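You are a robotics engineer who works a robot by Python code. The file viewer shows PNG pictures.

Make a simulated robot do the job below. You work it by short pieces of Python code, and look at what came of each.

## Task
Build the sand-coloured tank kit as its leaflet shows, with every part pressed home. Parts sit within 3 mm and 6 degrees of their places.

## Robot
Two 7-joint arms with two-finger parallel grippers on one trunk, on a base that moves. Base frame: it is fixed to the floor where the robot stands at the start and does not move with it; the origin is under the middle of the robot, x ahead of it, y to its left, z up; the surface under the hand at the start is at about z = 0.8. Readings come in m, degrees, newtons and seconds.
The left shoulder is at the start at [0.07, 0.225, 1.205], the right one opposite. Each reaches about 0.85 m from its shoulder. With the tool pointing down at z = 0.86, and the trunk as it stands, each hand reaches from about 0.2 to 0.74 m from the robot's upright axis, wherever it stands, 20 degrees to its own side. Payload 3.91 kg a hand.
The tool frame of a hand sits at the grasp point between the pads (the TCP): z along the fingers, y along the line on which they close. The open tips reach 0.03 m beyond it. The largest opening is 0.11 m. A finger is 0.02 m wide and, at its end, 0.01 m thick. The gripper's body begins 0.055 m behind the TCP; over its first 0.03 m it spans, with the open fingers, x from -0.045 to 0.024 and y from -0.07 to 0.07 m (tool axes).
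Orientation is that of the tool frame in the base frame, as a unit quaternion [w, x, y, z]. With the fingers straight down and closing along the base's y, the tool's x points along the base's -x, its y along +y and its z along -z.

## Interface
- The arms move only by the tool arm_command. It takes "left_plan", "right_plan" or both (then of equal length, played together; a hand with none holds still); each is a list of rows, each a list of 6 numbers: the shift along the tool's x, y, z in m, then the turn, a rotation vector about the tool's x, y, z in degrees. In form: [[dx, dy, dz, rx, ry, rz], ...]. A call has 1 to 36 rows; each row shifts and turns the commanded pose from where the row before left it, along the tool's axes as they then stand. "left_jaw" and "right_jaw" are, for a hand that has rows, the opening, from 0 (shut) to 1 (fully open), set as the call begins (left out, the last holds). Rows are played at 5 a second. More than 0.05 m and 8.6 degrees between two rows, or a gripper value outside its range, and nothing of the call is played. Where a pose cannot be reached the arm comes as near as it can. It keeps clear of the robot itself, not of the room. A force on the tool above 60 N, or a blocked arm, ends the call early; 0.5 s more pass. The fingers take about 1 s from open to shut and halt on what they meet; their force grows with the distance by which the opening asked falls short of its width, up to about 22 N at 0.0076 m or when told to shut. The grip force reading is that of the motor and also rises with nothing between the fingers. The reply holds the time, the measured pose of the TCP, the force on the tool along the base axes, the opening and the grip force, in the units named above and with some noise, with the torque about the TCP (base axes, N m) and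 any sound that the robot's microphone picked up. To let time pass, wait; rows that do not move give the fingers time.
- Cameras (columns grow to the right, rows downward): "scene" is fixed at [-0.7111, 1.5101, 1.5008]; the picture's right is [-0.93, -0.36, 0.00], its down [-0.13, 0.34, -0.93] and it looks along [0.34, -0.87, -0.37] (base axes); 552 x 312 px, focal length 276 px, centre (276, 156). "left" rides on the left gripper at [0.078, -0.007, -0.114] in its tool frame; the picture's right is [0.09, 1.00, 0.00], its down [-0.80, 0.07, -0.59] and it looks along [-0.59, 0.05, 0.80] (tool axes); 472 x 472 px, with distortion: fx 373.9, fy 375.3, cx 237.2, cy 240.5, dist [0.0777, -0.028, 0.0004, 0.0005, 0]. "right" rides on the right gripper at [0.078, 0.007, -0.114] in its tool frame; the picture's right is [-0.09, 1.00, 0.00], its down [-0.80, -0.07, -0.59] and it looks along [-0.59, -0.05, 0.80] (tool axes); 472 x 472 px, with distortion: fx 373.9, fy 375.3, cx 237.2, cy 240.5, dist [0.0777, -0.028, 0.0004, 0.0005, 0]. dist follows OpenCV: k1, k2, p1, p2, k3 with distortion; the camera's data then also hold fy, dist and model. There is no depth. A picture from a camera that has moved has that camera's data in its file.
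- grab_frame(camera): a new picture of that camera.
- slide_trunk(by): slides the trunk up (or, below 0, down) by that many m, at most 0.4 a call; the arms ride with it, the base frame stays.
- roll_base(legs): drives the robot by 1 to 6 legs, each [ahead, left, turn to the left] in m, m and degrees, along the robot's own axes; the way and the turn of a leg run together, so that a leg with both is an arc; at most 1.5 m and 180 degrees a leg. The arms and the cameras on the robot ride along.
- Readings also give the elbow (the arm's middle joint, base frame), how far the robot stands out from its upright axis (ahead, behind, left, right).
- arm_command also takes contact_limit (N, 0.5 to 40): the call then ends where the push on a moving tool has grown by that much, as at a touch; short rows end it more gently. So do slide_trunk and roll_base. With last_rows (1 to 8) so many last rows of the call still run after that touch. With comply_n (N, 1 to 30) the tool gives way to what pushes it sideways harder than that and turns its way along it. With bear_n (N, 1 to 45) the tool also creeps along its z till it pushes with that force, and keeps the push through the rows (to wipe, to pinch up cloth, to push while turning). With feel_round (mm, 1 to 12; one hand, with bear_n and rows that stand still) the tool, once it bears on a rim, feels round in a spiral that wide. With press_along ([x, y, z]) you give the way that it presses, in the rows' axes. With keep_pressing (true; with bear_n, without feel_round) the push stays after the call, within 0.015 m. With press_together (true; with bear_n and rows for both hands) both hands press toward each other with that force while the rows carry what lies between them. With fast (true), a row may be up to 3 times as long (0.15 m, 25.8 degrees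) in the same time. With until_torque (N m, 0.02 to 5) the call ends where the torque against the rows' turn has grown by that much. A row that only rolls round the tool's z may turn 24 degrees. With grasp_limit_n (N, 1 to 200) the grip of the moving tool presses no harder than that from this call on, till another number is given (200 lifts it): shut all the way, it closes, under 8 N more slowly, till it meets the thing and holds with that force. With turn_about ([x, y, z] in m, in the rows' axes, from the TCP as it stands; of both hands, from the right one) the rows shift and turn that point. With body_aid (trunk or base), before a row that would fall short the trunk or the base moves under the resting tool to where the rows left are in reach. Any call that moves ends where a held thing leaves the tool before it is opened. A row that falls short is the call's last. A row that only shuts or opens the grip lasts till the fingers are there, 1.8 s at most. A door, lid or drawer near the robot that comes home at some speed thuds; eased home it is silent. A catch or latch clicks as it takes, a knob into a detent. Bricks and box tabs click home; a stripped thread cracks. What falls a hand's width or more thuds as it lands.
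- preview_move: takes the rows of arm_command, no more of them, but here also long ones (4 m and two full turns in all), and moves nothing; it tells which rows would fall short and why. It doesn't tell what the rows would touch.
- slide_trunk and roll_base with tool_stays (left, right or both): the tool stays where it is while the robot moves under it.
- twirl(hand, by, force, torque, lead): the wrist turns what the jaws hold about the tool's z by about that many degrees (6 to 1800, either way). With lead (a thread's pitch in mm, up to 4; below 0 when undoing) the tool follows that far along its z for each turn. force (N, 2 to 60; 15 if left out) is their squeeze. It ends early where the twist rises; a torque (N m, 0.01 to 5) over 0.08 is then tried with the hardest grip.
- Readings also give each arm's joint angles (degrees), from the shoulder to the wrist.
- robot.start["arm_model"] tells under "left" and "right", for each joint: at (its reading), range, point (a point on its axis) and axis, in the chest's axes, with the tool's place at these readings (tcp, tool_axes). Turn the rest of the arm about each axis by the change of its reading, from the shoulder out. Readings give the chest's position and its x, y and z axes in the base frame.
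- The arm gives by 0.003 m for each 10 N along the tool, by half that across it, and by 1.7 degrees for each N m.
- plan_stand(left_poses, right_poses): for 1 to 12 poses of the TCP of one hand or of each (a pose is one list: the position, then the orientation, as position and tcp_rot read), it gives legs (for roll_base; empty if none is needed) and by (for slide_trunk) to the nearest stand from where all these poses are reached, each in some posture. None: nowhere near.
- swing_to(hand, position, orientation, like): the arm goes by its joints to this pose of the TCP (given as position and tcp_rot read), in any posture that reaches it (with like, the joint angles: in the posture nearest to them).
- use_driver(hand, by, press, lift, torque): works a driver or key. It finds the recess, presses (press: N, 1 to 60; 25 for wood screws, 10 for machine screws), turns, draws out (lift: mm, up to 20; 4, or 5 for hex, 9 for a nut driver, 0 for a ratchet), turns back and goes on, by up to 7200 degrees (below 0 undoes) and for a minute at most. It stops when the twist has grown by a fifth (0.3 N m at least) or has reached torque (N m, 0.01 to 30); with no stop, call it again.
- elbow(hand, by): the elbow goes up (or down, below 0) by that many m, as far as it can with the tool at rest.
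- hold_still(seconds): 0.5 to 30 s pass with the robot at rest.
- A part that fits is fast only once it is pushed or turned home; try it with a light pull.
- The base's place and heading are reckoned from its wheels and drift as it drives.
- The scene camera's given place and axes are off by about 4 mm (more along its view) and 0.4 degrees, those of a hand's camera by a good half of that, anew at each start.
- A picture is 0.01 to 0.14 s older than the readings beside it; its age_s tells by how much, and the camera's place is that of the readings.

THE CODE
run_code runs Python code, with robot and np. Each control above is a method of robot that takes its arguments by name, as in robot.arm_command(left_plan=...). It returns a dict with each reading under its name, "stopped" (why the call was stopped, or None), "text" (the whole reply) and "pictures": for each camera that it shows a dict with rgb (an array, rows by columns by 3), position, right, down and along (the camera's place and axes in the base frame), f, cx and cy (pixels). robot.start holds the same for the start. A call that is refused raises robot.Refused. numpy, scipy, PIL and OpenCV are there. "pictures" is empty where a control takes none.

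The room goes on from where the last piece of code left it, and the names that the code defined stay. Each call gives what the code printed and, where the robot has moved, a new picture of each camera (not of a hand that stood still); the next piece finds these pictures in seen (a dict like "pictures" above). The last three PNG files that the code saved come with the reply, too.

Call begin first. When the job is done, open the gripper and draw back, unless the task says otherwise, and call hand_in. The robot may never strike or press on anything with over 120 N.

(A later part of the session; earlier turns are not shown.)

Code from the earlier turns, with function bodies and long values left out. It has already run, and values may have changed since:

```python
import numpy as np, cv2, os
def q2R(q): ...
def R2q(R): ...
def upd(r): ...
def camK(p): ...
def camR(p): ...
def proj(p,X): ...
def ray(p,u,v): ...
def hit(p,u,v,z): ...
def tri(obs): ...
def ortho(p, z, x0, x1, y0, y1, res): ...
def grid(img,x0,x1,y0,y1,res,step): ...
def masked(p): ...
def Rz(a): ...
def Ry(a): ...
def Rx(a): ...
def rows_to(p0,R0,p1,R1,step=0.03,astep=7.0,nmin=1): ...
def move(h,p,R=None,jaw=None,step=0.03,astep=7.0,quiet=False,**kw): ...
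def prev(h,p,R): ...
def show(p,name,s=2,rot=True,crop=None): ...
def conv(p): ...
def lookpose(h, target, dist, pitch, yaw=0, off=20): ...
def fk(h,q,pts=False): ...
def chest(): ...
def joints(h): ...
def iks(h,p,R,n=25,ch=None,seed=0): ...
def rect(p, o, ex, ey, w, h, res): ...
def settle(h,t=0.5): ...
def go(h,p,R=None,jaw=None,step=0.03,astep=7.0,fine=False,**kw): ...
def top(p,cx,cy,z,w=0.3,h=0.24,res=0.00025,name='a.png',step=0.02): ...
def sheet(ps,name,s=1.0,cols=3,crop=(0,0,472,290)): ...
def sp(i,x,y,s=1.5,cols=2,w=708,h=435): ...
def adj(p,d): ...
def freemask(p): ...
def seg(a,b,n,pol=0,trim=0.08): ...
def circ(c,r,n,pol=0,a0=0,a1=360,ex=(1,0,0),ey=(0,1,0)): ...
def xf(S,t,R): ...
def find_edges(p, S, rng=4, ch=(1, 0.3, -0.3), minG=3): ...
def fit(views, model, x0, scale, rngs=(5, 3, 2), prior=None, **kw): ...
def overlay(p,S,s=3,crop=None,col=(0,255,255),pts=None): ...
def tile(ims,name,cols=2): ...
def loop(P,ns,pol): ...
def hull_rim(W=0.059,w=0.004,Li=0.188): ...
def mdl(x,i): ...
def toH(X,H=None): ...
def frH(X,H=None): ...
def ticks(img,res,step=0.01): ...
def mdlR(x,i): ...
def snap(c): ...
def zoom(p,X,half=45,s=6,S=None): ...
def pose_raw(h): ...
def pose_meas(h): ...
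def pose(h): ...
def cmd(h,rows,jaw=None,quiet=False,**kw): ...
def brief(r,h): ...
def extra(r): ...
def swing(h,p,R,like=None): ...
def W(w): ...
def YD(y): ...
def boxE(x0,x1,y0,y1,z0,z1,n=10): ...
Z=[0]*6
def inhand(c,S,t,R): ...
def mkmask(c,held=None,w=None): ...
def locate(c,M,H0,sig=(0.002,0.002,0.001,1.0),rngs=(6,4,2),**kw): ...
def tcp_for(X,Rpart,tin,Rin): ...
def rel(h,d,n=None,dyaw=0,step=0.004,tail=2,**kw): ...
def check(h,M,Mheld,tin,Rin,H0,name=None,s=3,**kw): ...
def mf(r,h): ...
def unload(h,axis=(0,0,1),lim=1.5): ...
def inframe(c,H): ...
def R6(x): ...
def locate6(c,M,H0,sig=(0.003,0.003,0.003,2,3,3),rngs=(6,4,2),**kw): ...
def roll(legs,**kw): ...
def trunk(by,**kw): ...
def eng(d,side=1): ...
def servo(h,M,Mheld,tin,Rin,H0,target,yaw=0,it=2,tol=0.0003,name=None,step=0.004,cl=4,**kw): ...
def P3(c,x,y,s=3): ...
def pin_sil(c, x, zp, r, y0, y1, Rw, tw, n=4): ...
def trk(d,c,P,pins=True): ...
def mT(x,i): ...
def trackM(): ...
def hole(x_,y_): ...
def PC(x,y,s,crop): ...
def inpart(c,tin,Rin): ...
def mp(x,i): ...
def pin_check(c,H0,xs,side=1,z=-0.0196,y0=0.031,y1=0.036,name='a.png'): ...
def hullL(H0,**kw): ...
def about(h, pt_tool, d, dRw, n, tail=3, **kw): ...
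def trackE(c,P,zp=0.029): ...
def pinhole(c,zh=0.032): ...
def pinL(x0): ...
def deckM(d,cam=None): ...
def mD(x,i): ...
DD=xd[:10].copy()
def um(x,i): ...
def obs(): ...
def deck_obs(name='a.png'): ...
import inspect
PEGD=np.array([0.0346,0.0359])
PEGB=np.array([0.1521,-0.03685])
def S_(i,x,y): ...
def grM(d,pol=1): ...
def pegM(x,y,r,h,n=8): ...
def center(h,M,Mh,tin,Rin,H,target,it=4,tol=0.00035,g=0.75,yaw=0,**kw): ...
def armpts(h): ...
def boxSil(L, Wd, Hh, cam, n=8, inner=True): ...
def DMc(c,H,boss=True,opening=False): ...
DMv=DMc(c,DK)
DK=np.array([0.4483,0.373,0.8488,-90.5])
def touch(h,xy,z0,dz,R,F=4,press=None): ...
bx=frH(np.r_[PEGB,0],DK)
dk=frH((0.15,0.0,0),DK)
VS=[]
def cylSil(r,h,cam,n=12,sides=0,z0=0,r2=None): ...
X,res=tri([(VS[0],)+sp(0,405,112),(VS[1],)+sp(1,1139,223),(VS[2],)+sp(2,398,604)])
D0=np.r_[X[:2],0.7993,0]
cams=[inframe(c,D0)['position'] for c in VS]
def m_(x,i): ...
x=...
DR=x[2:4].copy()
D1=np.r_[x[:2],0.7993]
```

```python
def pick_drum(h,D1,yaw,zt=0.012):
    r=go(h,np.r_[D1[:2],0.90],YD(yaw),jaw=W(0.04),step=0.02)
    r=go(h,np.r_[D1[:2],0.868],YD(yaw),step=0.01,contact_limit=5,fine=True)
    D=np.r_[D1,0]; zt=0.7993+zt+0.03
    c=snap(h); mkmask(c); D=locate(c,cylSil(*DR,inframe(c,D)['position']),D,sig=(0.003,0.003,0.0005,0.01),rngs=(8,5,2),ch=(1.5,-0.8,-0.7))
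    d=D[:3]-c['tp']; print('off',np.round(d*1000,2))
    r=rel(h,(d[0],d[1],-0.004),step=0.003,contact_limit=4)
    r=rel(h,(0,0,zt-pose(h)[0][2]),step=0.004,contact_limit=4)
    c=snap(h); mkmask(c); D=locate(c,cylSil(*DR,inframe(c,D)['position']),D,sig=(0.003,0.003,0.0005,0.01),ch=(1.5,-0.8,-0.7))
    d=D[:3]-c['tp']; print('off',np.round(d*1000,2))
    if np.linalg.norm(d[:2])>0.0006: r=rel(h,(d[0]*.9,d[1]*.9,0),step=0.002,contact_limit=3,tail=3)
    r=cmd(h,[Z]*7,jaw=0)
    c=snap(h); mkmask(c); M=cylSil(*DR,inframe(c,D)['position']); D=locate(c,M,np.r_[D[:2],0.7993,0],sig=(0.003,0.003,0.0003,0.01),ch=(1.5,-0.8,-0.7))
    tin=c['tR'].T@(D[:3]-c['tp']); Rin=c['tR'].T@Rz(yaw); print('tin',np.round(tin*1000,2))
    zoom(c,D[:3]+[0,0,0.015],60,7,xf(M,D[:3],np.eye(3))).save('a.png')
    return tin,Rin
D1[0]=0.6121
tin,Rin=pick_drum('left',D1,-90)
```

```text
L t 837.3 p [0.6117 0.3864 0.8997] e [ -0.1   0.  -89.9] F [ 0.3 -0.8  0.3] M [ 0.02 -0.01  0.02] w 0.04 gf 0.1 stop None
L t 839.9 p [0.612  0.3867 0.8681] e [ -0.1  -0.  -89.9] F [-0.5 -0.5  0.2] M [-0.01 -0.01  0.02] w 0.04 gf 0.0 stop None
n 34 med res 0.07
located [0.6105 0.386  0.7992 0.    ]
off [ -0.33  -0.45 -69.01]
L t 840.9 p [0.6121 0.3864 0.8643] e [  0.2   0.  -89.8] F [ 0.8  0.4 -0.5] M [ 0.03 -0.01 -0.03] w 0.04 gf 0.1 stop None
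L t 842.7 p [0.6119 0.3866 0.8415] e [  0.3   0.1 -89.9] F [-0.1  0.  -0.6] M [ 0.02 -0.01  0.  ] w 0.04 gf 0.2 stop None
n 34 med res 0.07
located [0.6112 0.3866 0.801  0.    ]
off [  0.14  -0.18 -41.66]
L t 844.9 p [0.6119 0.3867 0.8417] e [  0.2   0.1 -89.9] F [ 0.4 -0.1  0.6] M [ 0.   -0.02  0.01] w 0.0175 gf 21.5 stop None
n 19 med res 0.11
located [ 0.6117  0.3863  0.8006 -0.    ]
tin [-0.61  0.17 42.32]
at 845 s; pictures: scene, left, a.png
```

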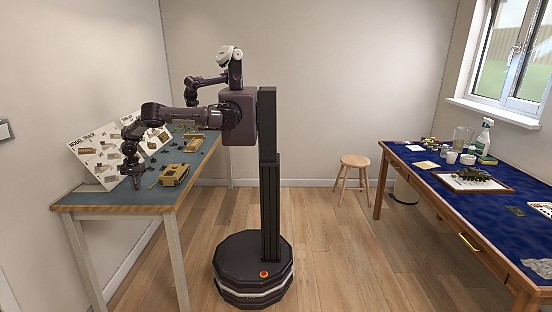

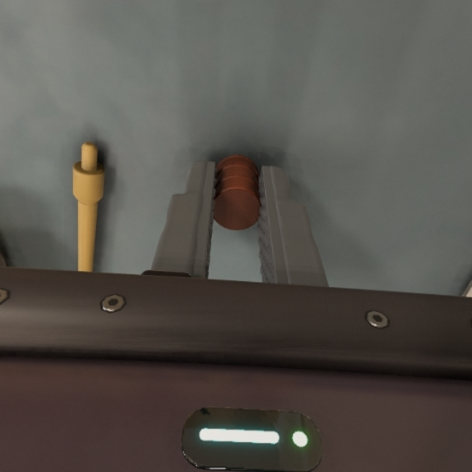

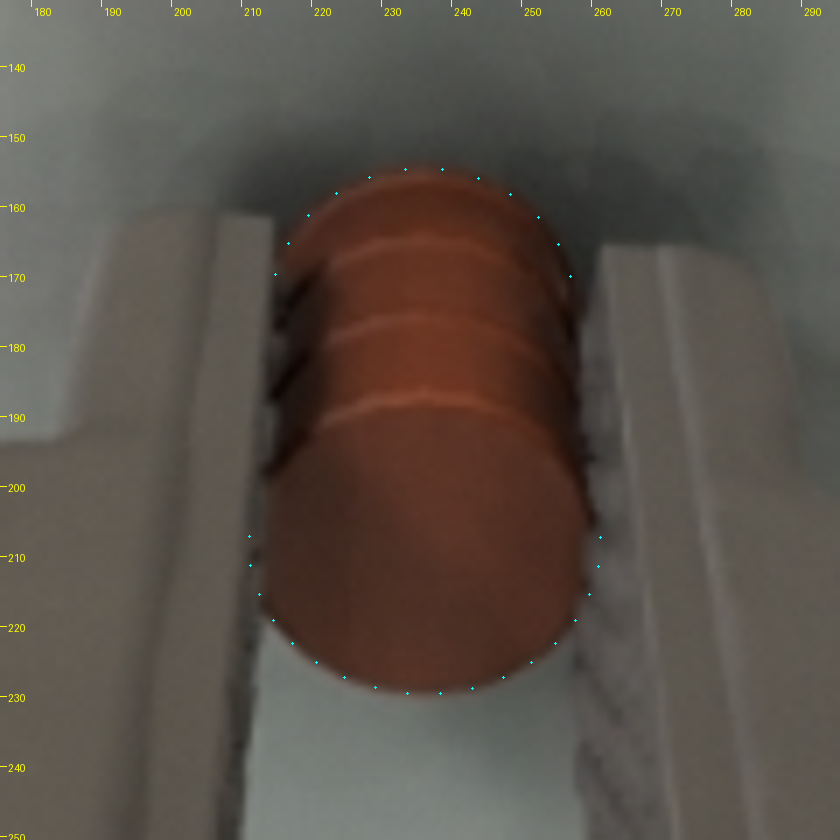

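```python
MD=np.vstack([circ((0,0,z_),0.0105,16) for z_ in (0,0.03)])
def over_peg(h,s,yaw,name='a.png'):
    global DK,DMv
    tg=np.array([PEGD[0],s*PEGD[1],DD[3]])
    pp,RR=tcp_for(frH(tg+[0,0,0.03],DK),Rz(yaw),tin,Rin)
    p0=pose(h)[0]
    r=go(h,np.r_[p0[:2],0.97],step=0.015)
    r=go(h,np.r_[pp[:2],0.97],RR,step=0.02)
    r=go(h,pp,RR,step=0.01,contact_limit=5)
    c=snap(h); DMv=DMc(c,DK,boss=False)
    X,e,DK,c=check(h,DMv,MD,tin,Rin,DK,None,sig=(0.005,0.005,0.001,1),rngs=(10,6,3,2))
    PD=np.vstack([circ((PEGD[0],s_*PEGD[1],DD[3]+z_),r_,8) for s_ in (-1,1) for z_,r_ in ((0,0.0027),(0.007,0.002))])
    overlay(c,np.vstack([xf(np.vstack([DMv,PD]),DK[:3],Rz(DK[3]))]),3).save(name)
    return tg,PD,e
tg,PD,e=over_peg('left',1,-90.4)
```

```text
L t 847.3 p [0.6121 0.3855 0.9702] e [  0.2   0.1 -89.8] F [-0.5 -0.7  0.4] M [ 0.02 -0.01 -0.02] w 0.0175 gf 22.7 stop None
L t 849.3 p [0.483  0.3394 0.9701] e [  0.2   0.1 -90.3] F [-0.3 -0.2  0.3] M [ 0.04  0.   -0.01] w 0.0175 gf 22.0 stop None
L t 851.0 p [0.4835 0.3388 0.9415] e [  0.3   0.2 -90.4] F [-0.1 -0.7  0.3] M [ 0.01  0.02 -0.02] w 0.0175 gf 21.5 stop None
n 58 med res 0.14
located [  0.4486   0.3754   0.849  -90.4712]
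part in frame [35.46 34.74 50.18] [ 0.13  0.16 -0.  ]
at 851 s; pictures: scene, left, a.png
```

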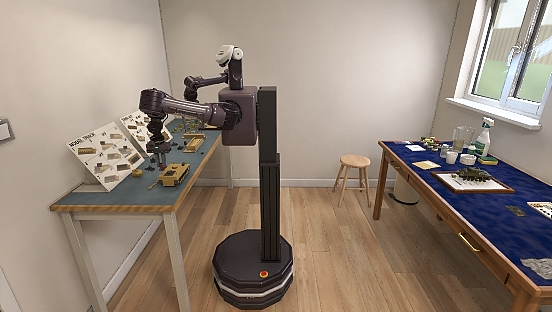

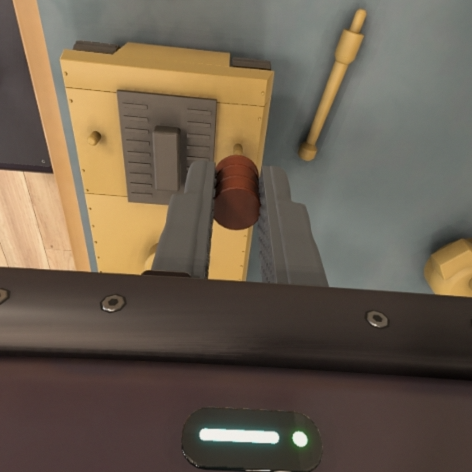

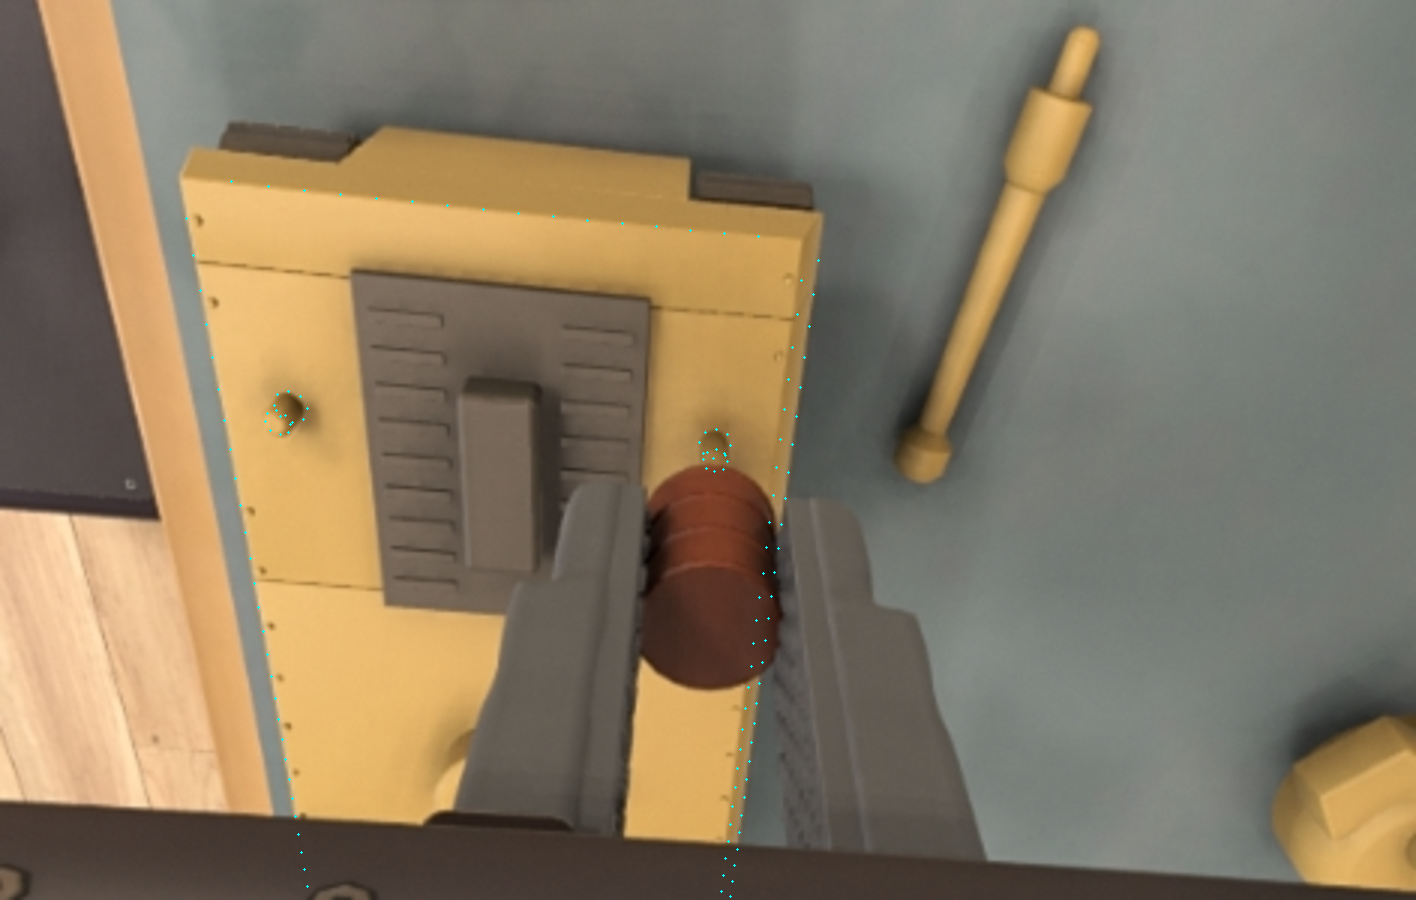

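```python
X,e,DK,c=center('left',DMv,MD,tin,Rin,DK,tg+[0,0,0.011],it=4,sig=(0.002,0.002,0.002,1),rngs=(5,3,2))
r=rel('left',(0,0,-0.0125),step=0.001,contact_limit=3)
X,e,DK,c=check('left',DMv,MD,tin,Rin,DK,None,sig=(0.002,0.002,0.002,1),rngs=(5,3,2))
overlay(c,np.vstack([xf(np.vstack([DMv,PD]),DK[:3],Rz(DK[3]))]),4,(30,30,330,260)).save('a.png')
```

```text
n 54 med res 0.1
located [  0.4485   0.3754   0.8489 -90.4438]
part in frame [35.44 34.81 50.32] [ 0.13  0.16 -0.03]
L t 853.2 p [0.4845 0.3393 0.9224] e [  0.4   0.2 -90.4] F [-0.6 -0.1  0.2] M [0.   0.   0.03] w 0.0175 gf 22.0 stop None
n 58 med res 0.27
located [  0.4487   0.3736   0.8487 -90.4627]
part in frame [35.29 36.63 31.47] [ 0.15  0.1  -0.04]
L t 854.2 p [0.4839 0.3398 0.9222] e [  0.4   0.2 -90.4] F [ 0.4 -0.7  0.3] M [-0.03 -0.01 -0.01] w 0.0175 gf 21.6 stop None
n 57 med res 0.23
located [  0.4482   0.3748   0.849  -90.4929]
part in frame [34.27 35.65 31.23] [ 0.05  0.11 -0.04]
L t 855.2 p [0.484  0.3397 0.9221] e [  0.4   0.2 -90.4] F [ 0.2 -0.2  0.1] M [ 0.02 -0.04 -0.04] w 0.0175 gf 21.5 stop None
n 57 med res 0.24
located [  0.4481   0.3748   0.8489 -90.4808]
part in frame [34.24 35.76 31.25] [ 0.05  0.11 -0.04]
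L t 856.2 p [0.484  0.3396 0.922 ] e [  0.4   0.2 -90.4] F [-0.6 -0.3  0. ] M [ 0.03 -0.    0.02] w 0.0175 gf 22.5 stop None
n 57 med res 0.24
located [  0.4481   0.3749   0.8489 -90.4858]
part in frame [34.25 35.75 31.24] [ 0.06  0.11 -0.04]
L t 859.5 p [0.4844 0.3394 0.91  ] e [  0.3   0.1 -90.4] F [-0.3 -0.3  1.9] M [-0.05  0.05 -0.04] w 0.0175 gf 21.8 stop None
   > heard: snap
n 52 med res 0.25
located [  0.4491   0.3733   0.8485 -90.4475]
part in frame [35.34 36.02 20.2 ] [-0.02 -0.08 -0.06]
at 859 s; pictures: scene, left, a.png
```

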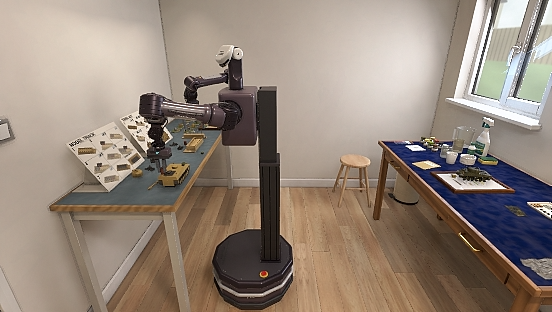

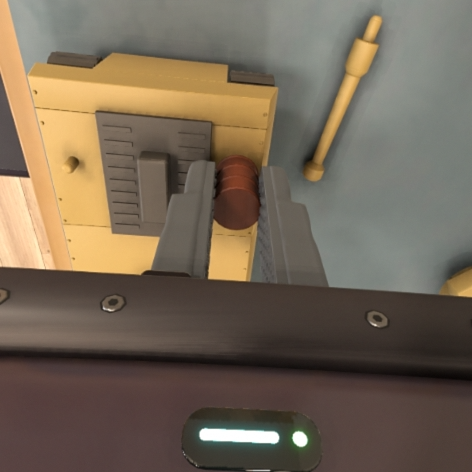

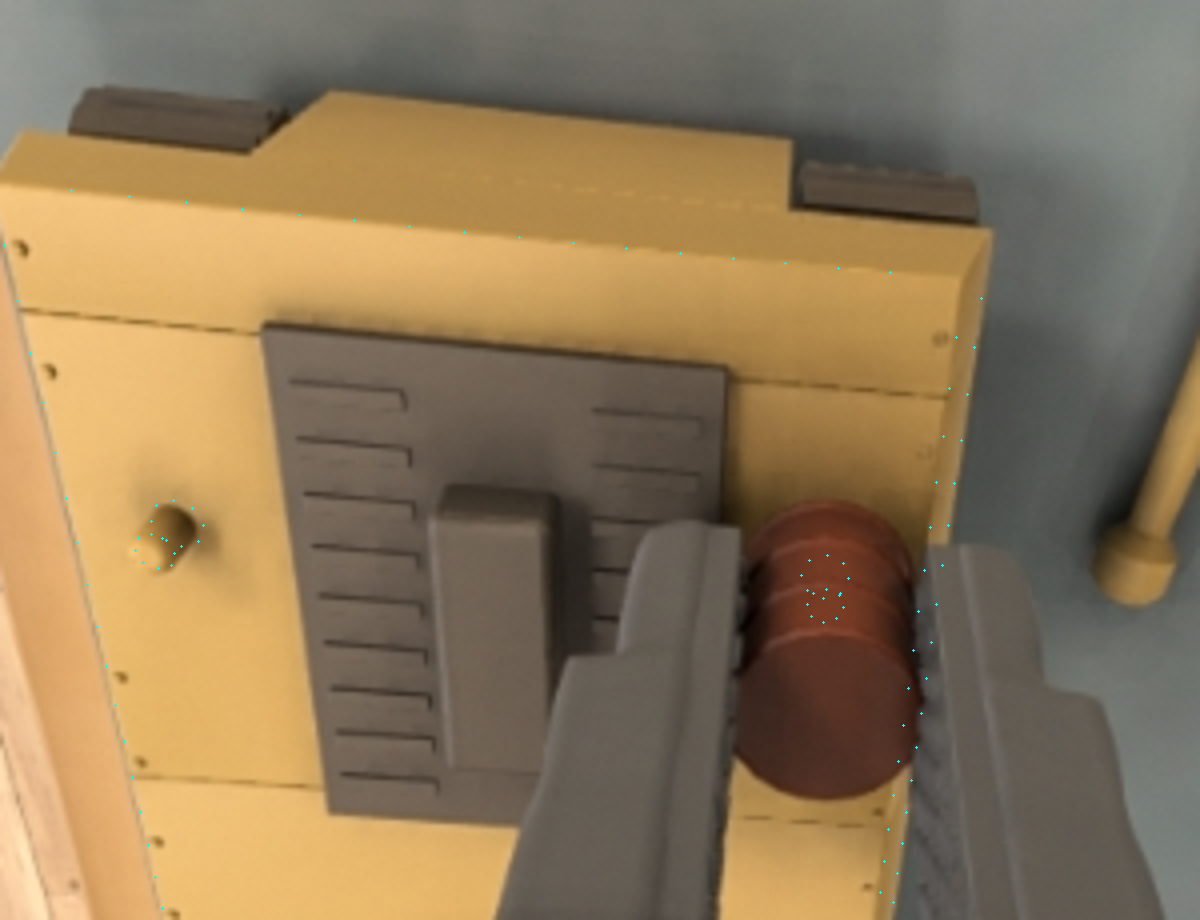

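```python
r=cmd('left',[Z]*8,bear_n=8)
r=unload('left')
r=cmd('left',[Z]*5,jaw=W(0.032))
r=rel('left',(0,0,0.05),step=0.008,contact_limit=5)
bx=frH(np.r_[PEGB,0],DK)
r=go('left',np.r_[bx[:2],0.96],YD(-90.5),jaw=0)
r=go('left',np.r_[bx[:2],0.92],YD(-90.5),step=0.01,contact_limit=5,fine=True)
r=rel('left',(0,0,-0.008),step=0.001,contact_limit=3)
r=cmd('left',[Z]*10,bear_n=15)
r=cmd('left',[Z]*12,bear_n=26)
r=unload('left')
r=rel('left',(0,0,0.05),step=0.008)
```

```text
L t 861.2 p [0.4853 0.3393 0.9108] e [  0.3  -0.1 -90.4] F [-0.3 -0.7  7.7] M [-0.09  0.14  0.01] w 0.0175 gf 21.6 stop None
L t 863.9 p [0.4848 0.3395 0.9108] e [  0.3   0.2 -90.4] F [ 0.7  1.  -1.6] M [-0.03  0.    0.  ] w 0.0174 gf 21.5 stop None
L t 865.5 p [0.485  0.3397 0.9106] e [  0.2   0.2 -90.4] F [ 0.1  0.5 -0.3] M [ 0.01  0.02 -0.04] w 0.0326 gf 0.0 stop None
L t 868.0 p [0.4842 0.3402 0.9608] e [  0.3   0.2 -90.4] F [ 0.6 -0.2 -0.3] M [-0.01 -0.01  0.03] w 0.0326 gf 0.0 stop None
L t 869.7 p [0.4113 0.2212 0.9593] e [  0.1   0.  -90.8] F [ 0.   0.3 -1.1] M [ 0.    0.   -0.01] w 0.0002 gf 17.2 stop None
L t 871.8 p [0.4111 0.2215 0.9202] e [  0.1   0.1 -90.4] F [ 0.   0.6 -0.7] M [0.   0.   0.01] w 0.0002 gf 17.1 stop None
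L t 874.3 p [0.4098 0.2212 0.9149] e [  0.1   0.1 -90.3] F [ 0.4 -0.3 -0.3] M [-0.04 -0.02 -0.02] w 0.0002 gf 17.3 stop stopped in row 10 (left hand): the force on the tool changed by as much as was asked; the commanded pose now lies on the row's line, as far along as the tool got
   > stopped in row 10 (left hand): the force on the tool changed by as much as was asked; the commanded pose now lies on the row's line, as far along as the tool got
L t 876.4 p [0.4097 0.2209 0.9144] e [  0.2   0.1 -90.3] F [-1.   1.8 14.3] M [0.06 0.05 0.02] w 0.0002 gf 17.6 stop None
L t 879.1 p [0.4097 0.2205 0.9141] e [  0.3   0.  -90.3] F [-3.2  1.9 27.4] M [0.12 0.05 0.04] w 0.0002 gf 17.0 stop None
L t 881.4 p [0.4109 0.2212 0.9143] e [  0.1   0.1 -90.3] F [ 0.7 -1.1  1. ] M [-0.04  0.   -0.01] w 0.0002 gf 17.9 stop None
L t 883.3 p [0.4101 0.2216 0.9642] e [  0.1   0.1 -90.3] F [-0.4 -1.  -0.2] M [0.02 0.   0.01] w 0.0002 gf 17.4 stop None
at 883 s; pictures: scene, left
```

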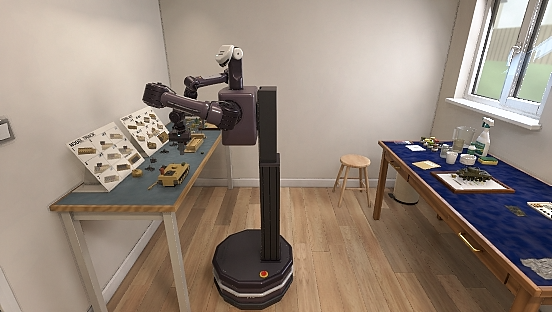

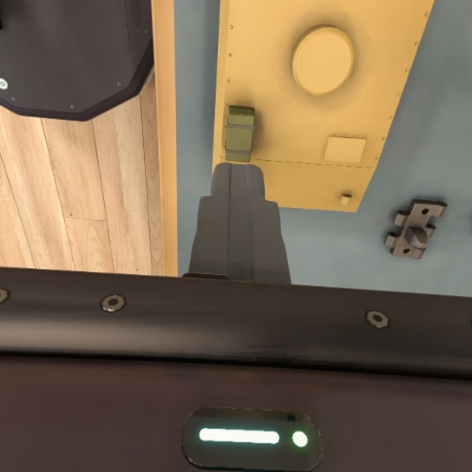

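```python
r=go('left',np.array([0.42,0.22,1.02]),YD(-90),jaw=1)
r=go('left',np.array([0.45,0.56,1.02]),YD(-90))
r=roll([[0,-0.2,0]])
VS=[]
for tgt,yaw,pitch,dist,off in [((0.57,-0.32,0.81),90,0,0.27,20),((0.57,-0.32,0.81),20,20,0.25,18)]:
    p,R=lookpose('right',tgt,dist,pitch,yaw,off=off)
    print(np.round(p,3))
    r=go('right',np.r_[p[:2],max(p[2],0.97)],R,jaw=1)
    if p[2]<0.97: r=go('right',p,R,contact_limit=6)
    VS.append(snap('right'))
sheet(VS,'a.png',1.5,2)
```

```text
L t 884.6 p [0.4195 0.221  1.0219] e [  0.1  -0.3 -89.8] F [0.3 0.8 0.2] M [-0.02 -0.    0.  ] w 0.1006 gf 1.0 stop None
L t 888.4 p [0.4531 0.5574 1.0174] e [ -0.    0.2 -89.9] F [-0.4  0.7  0.2] M [0.02 0.02 0.  ] w 0.11 gf 0.1 stop None
base [0.029 0.046 0.   ] -0.6000000000000014 None
[ 0.577 -0.334  0.95 ]
R t 893.2 p [ 0.5772 -0.3344  0.9703] e [ 0.   0.2 90. ] F [ 0.4  0.9 -0.4] M [ 0.01 -0.   -0.02] w 0.1098 gf 0.0 stop None
R t 894.6 p [ 0.5772 -0.3339  0.9496] e [-0.  -0.2 89.9] F [ 0.2 -0.2 -0.2] M [ 0.02 -0.01  0.  ] w 0.1098 gf 0.1 stop None
[ 0.533 -0.341  0.927]
R t 897.6 p [ 0.5332 -0.3423  0.9701] e [ -0.  -19.9  20.1] F [ 0.2 -0.1  0.2] M [-0.01 -0.01 -0.03] w 0.1098 gf 0.1 stop None
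R t 900.0 p [ 0.5328 -0.3408  0.9263] e [  0.  -19.9  20.1] F [ 0.8  0.1 -0.9] M [-0.   -0.01 -0.01] w 0.1098 gf 0.0 stop None
at 900 s; pictures: scene, right, left, a.png
```

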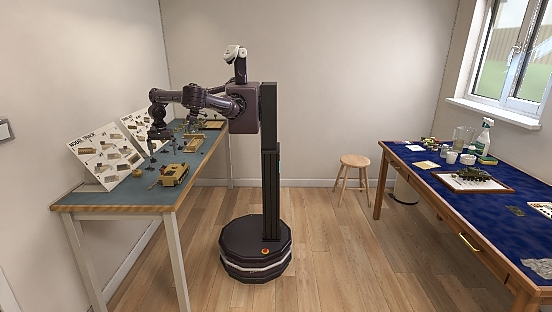

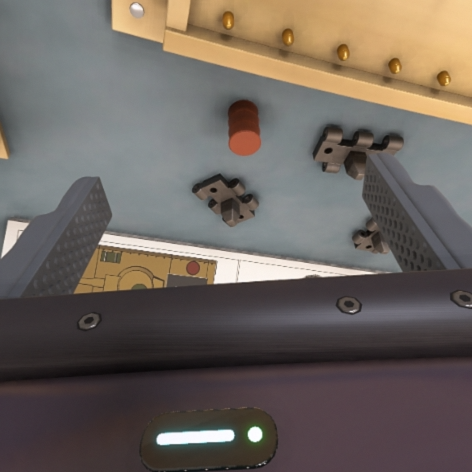

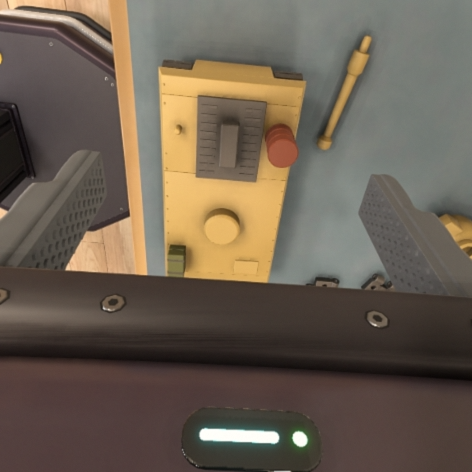

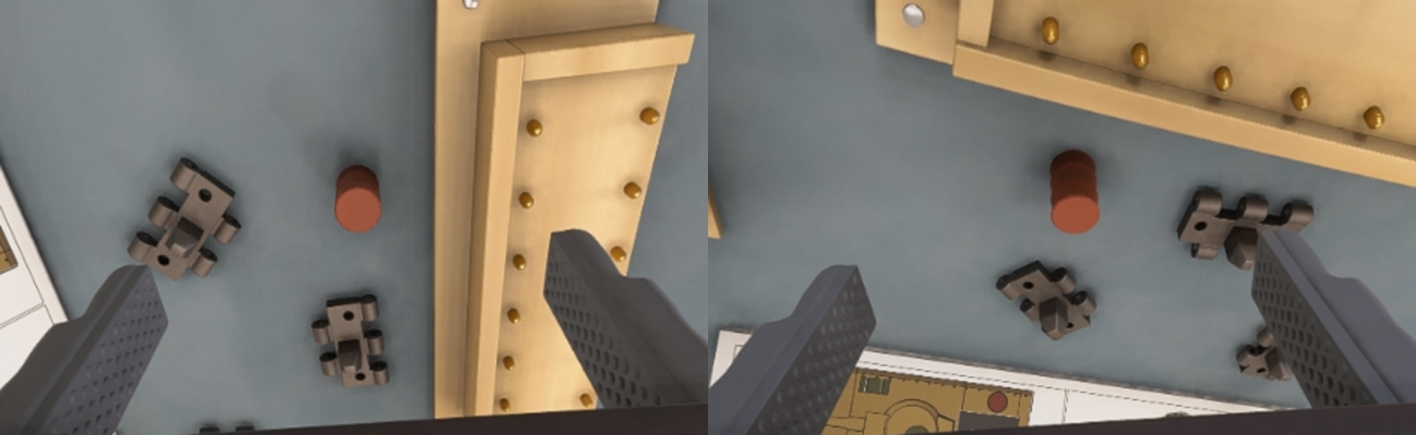

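```python
X,res=tri([(VS[0],)+sp(0,358,209),(VS[1],)+sp(1,1075,213)]); print(X,res)
print('jig',hit(VS[0],*sp(0,435,200),0.803),hit(VS[0],*sp(0,495,200),0.83),'link',hit(VS[0],*sp(0,350,297),0.805))
D2=np.r_[X[:2],0.7993]
src=inspect.getsource(pick_drum).replace('W(0.04)','W(0.034)'); exec(src)
tin,Rin=pick_drum('right',D2,90)
```

```text
[ 0.57620083 -0.31838084  0.82760413] [array([ 0. , -0.6]), array([0.5, 0.3])]
jig [ 0.54019383 -0.30915827  0.803     ] [ 0.5179213 -0.3172687  0.83     ] link [ 0.58534753 -0.26168981  0.805     ]
R t 902.8 p [ 0.5762 -0.3182  0.9011] e [-0.3  0.1 89.8] F [0.6 0.4 0. ] M [-0.01  0.   -0.01] w 0.034 gf 0.0 stop None
R t 906.4 p [ 0.5763 -0.3182  0.8676] e [-0.1 -0.3 90.1] F [-0.1 -0.6 -0.4] M [-0.01  0.01  0.03] w 0.034 gf 0.1 stop None
n 34 med res 0.09
located [ 0.5776 -0.3183  0.7986 -0.    ]
off [ -0.02  -0.57 -67.92]
R t 907.3 p [ 0.576  -0.3187  0.8634] e [-0.1 -0.4 90.2] F [ 0.3  0.1 -0.8] M [0.01 0.02 0.  ] w 0.034 gf 0.1 stop None
R t 909.1 p [ 0.5762 -0.3187  0.8411] e [-0.  -0.4 90.1] F [-0.  -0.3  0.6] M [-0.02  0.02 -0.01] w 0.034 gf 0.1 stop None
n 34 med res 0.09
located [ 0.5767 -0.3185  0.7978 -0.    ]
off [ -0.12   0.03 -41.92]
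R t 911.3 p [ 0.5764 -0.3188  0.841 ] e [ 0.  -0.4 90. ] F [-0.3 -0.3  0.6] M [ 0.    0.01 -0.02] w 0.0179 gf 21.7 stop None
n 20 med res 0.13
located [ 0.5772 -0.3186  0.7982 -0.    ]
tin [ 0.27 -0.29 41.73]
at 911 s; pictures: scene, right, a.png
```

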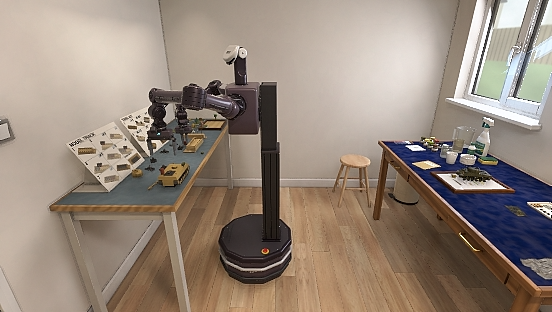

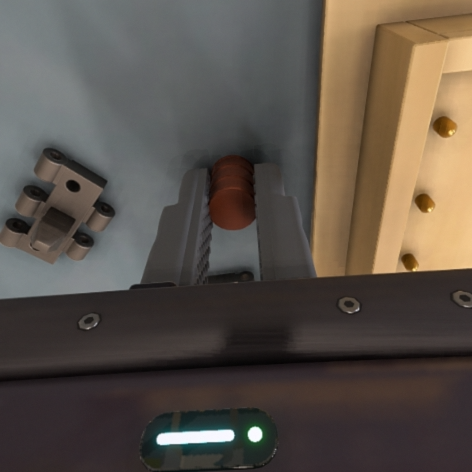

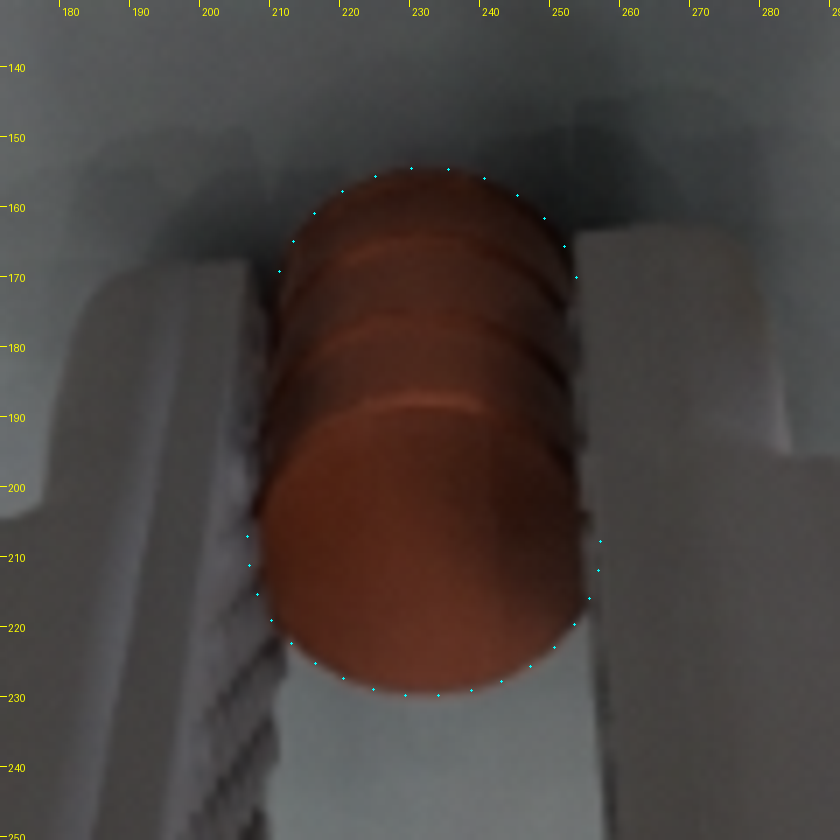

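```python
Rin=Rin@Rz(180)
r=rel('right',(0,0,0.06),step=0.01,contact_limit=8)
r=go('right',np.array([0.48,-0.15,0.98]),YD(90))
r=roll([[0,0.24,0]])
DK=np.array([0.4485,0.374,0.8475,-90.5])
tg,PD,e=over_peg('right',-1,-90.5)
```

```text
R t 914.3 p [ 0.576  -0.3187  0.9016] e [ 0.1 -0.4 89.9] F [-0.2  0.4  0.1] M [-0.01 -0.01  0.02] w 0.0179 gf 22.0 stop None
R t 916.4 p [ 0.479  -0.1497  0.9801] e [-0.1  0.2 90.3] F [-0.6 -0.5  0.9] M [ 0.02  0.   -0.01] w 0.0179 gf 22.0 stop None
base [0.029 0.278 0.   ] -0.6000000000000014 None
R t 919.5 p [0.4816 0.0837 0.9704] e [ 0.1  0.2 90.1] F [ 0.3 -0.9  0.1] M [ 0.    0.01 -0.01] w 0.0179 gf 22.7 stop None
R t 923.0 p [0.411  0.3396 0.969 ] e [ 0.1 -0.5 89.6] F [ 0.2  0.6 -0.1] M [ 0.02 -0.03 -0.01] w 0.0179 gf 21.9 stop None
R t 925.0 p [0.4123 0.3399 0.9398] e [ 0.1 -0.4 89.5] F [-0.2  0.4  1.5] M [-0.01  0.03  0.  ] w 0.0179 gf 22.1 stop None
n 48 med res 0.15
located [  0.4514   0.3732   0.8476 -90.3974]
part in frame [ 32.89 -37.21  51.03] [-0.11  0.06  0.01]
at 925 s; pictures: scene, right, left, a.png
```

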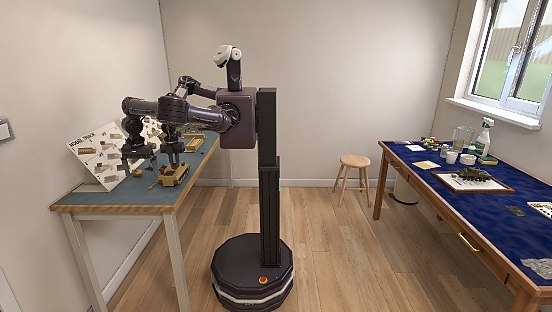

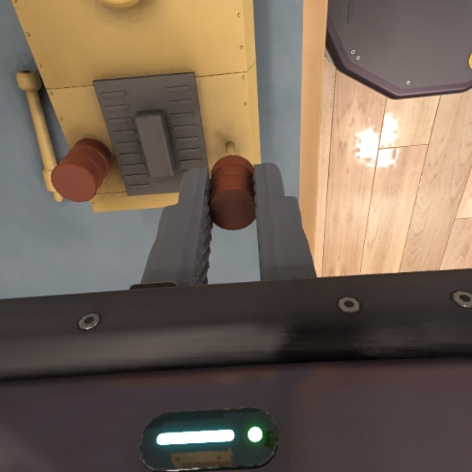

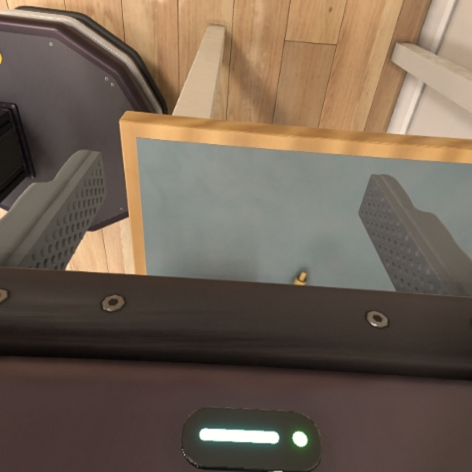

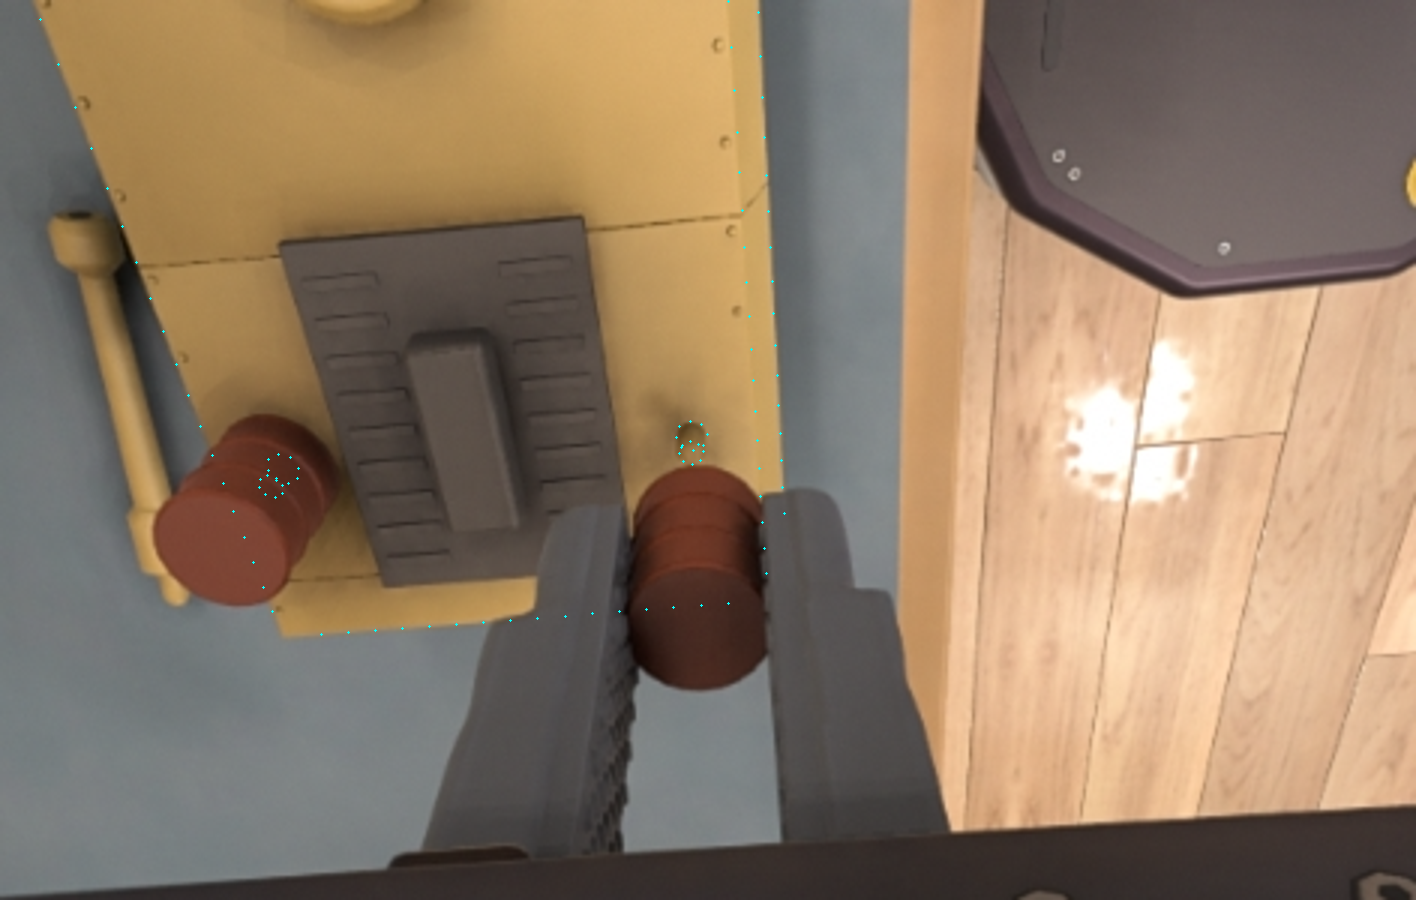

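```python
def gE(x): return seg((x,0.022,DD[3]),(x,-0.022,DD[3]),16,1)
xg=fit(1,lambda x,i:(c,xf(gE(x[0]),DK[:3],Rz(DK[3]))),[0.0706],[0.001],(5,3,2)); print(xg)
DMv2=np.vstack([DMv,gE(xg[0])])
X,e,DK,c=center('right',DMv2,MD,tin,Rin,DK,tg+[0,0,0.011],it=4,sig=(0.002,0.002,0.002,1),rngs=(5,3,2))
r=rel('right',(0,0,-0.0125),step=0.001,contact_limit=3)
X,e,DK,c=check('right',DMv2,MD,tin,Rin,DK,None,sig=(0.002,0.002,0.002,1),rngs=(5,3,2))
overlay(c,np.vstack([xf(np.vstack([DMv2,PD]),DK[:3],Rz(DK[3]))]),4,(0,30,300,260)).save('a.png')
```

```text
n 2 med res 0.0
[0.06851241]
n 63 med res 0.19
located [  0.4512   0.3707   0.8476 -90.2497]
part in frame [ 30.29 -37.12  50.97] [-0.11  0.06 -0.14]
R t 927.1 p [0.4142 0.3371 0.9215] e [ 0.2 -0.5 89.6] F [-1.7  0.4 -0.5] M [ 0.03 -0.    0.02] w 0.0179 gf 22.2 stop None
n 59 med res 0.18
located [  0.4501   0.3721   0.8473 -90.3439]
part in frame [ 34.35 -35.41  32.04] [-0.12  0.19 -0.04]
R t 928.1 p [0.414  0.337  0.9216] e [ 0.2 -0.5 89.6] F [0.5 0.4 0.6] M [-0.02  0.01  0.01] w 0.0179 gf 22.2 stop None
n 60 med res 0.18
located [  0.4501   0.3721   0.8474 -90.3787]
part in frame [ 34.4  -35.42  32.19] [-0.11  0.18 -0.01]
R t 929.1 p [0.4135 0.3365 0.9214] e [ 0.1 -0.5 89.6] F [ 1.2 -0.3 -0.4] M [-0.01 -0.02  0.  ] w 0.0179 gf 21.6 stop None
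n 59 med res 0.16
located [  0.4509   0.3708   0.846  -90.3032]
part in frame [ 35.39 -36.23  32.4 ] [ 0.01  0.07 -0.06]
R t 930.1 p [0.4139 0.3372 0.9204] e [ 0.1 -0.5 89.6] F [-0.5  0.1 -0.1] M [ 0.    0.   -0.03] w 0.0179 gf 21.9 stop None
n 59 med res 0.16
located [  0.4514   0.3719   0.8476 -90.2395]
part in frame [ 34.41 -36.23  30.65] [ 0.01  0.2  -0.09]
R t 931.6 p [0.4139 0.3365 0.918 ] e [ 0.1 -0.4 89.6] F [-0.5  0.5 -0.9] M [-0.01 -0.01  0.04] w 0.0179 gf 21.5 stop stopped in row 5 (right hand): the force on the tool changed by as much as was asked; the commanded pose now lies on the row's line, as far along as the tool got
   > stopped in row 5 (right hand): the force on the tool changed by as much as was asked; the commanded pose now lies on the row's line, as far along as the tool got
n 58 med res 0.16
located [  0.4512   0.3709   0.8478 -90.1767]
part in frame [ 34.39 -36.11  28.62] [-0.04  0.09 -0.14]
at 932 s; pictures: scene, right, a.png
```

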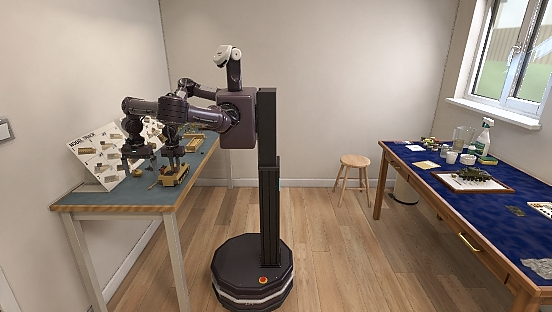

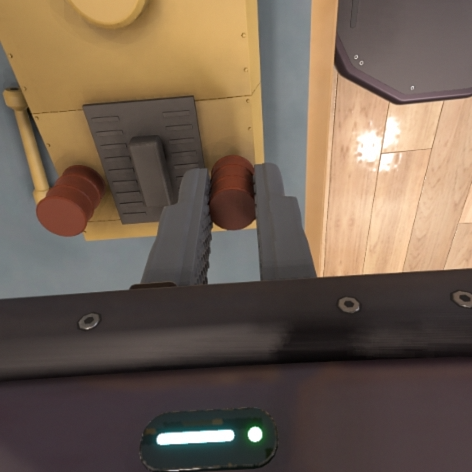

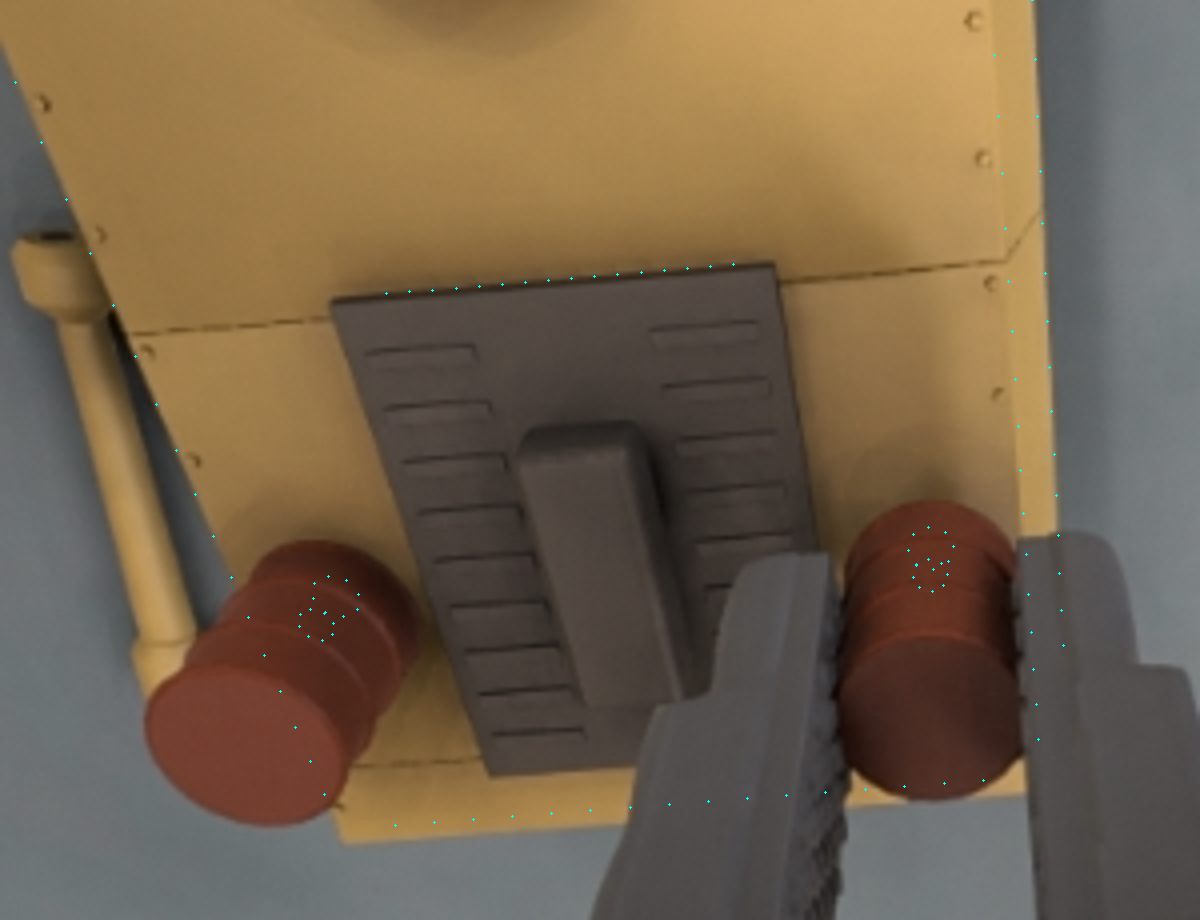

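```python
r=rel('right',(0,0,0.003),tail=3)
DK[1]+=0.0026
X,e,DK,c=check('right',DMv,MD,tin,Rin,DK,None,sig=(0.002,0.002,0.002,1),rngs=(5,3,2))
xg=fit(1,lambda x,i:(c,xf(gE(x[0]),DK[:3],Rz(DK[3]))),[0.071],[0.001],(5,3,2)); print(xg)
DMv2=np.vstack([DMv,gE(xg[0])])
overlay(c,np.vstack([xf(np.vstack([DMv2,PD]),DK[:3],Rz(DK[3]))]),4,(0,30,300,260)).save('a.png')
```

```text
R t 932.4 p [0.4139 0.3364 0.9209] e [ 0.1 -0.4 89.6] F [-0.2  0.2  0.9] M [ 0.01 -0.03 -0.02] w 0.0179 gf 22.2 stop None
n 44 med res 0.14
located [  0.4504   0.3736   0.8468 -90.4297]
part in frame [ 37.29 -36.06  31.84] [-0.04  0.11  0.06]
n 16 med res 0.02
[0.07108294]
at 932 s; pictures: scene, right, a.png
```

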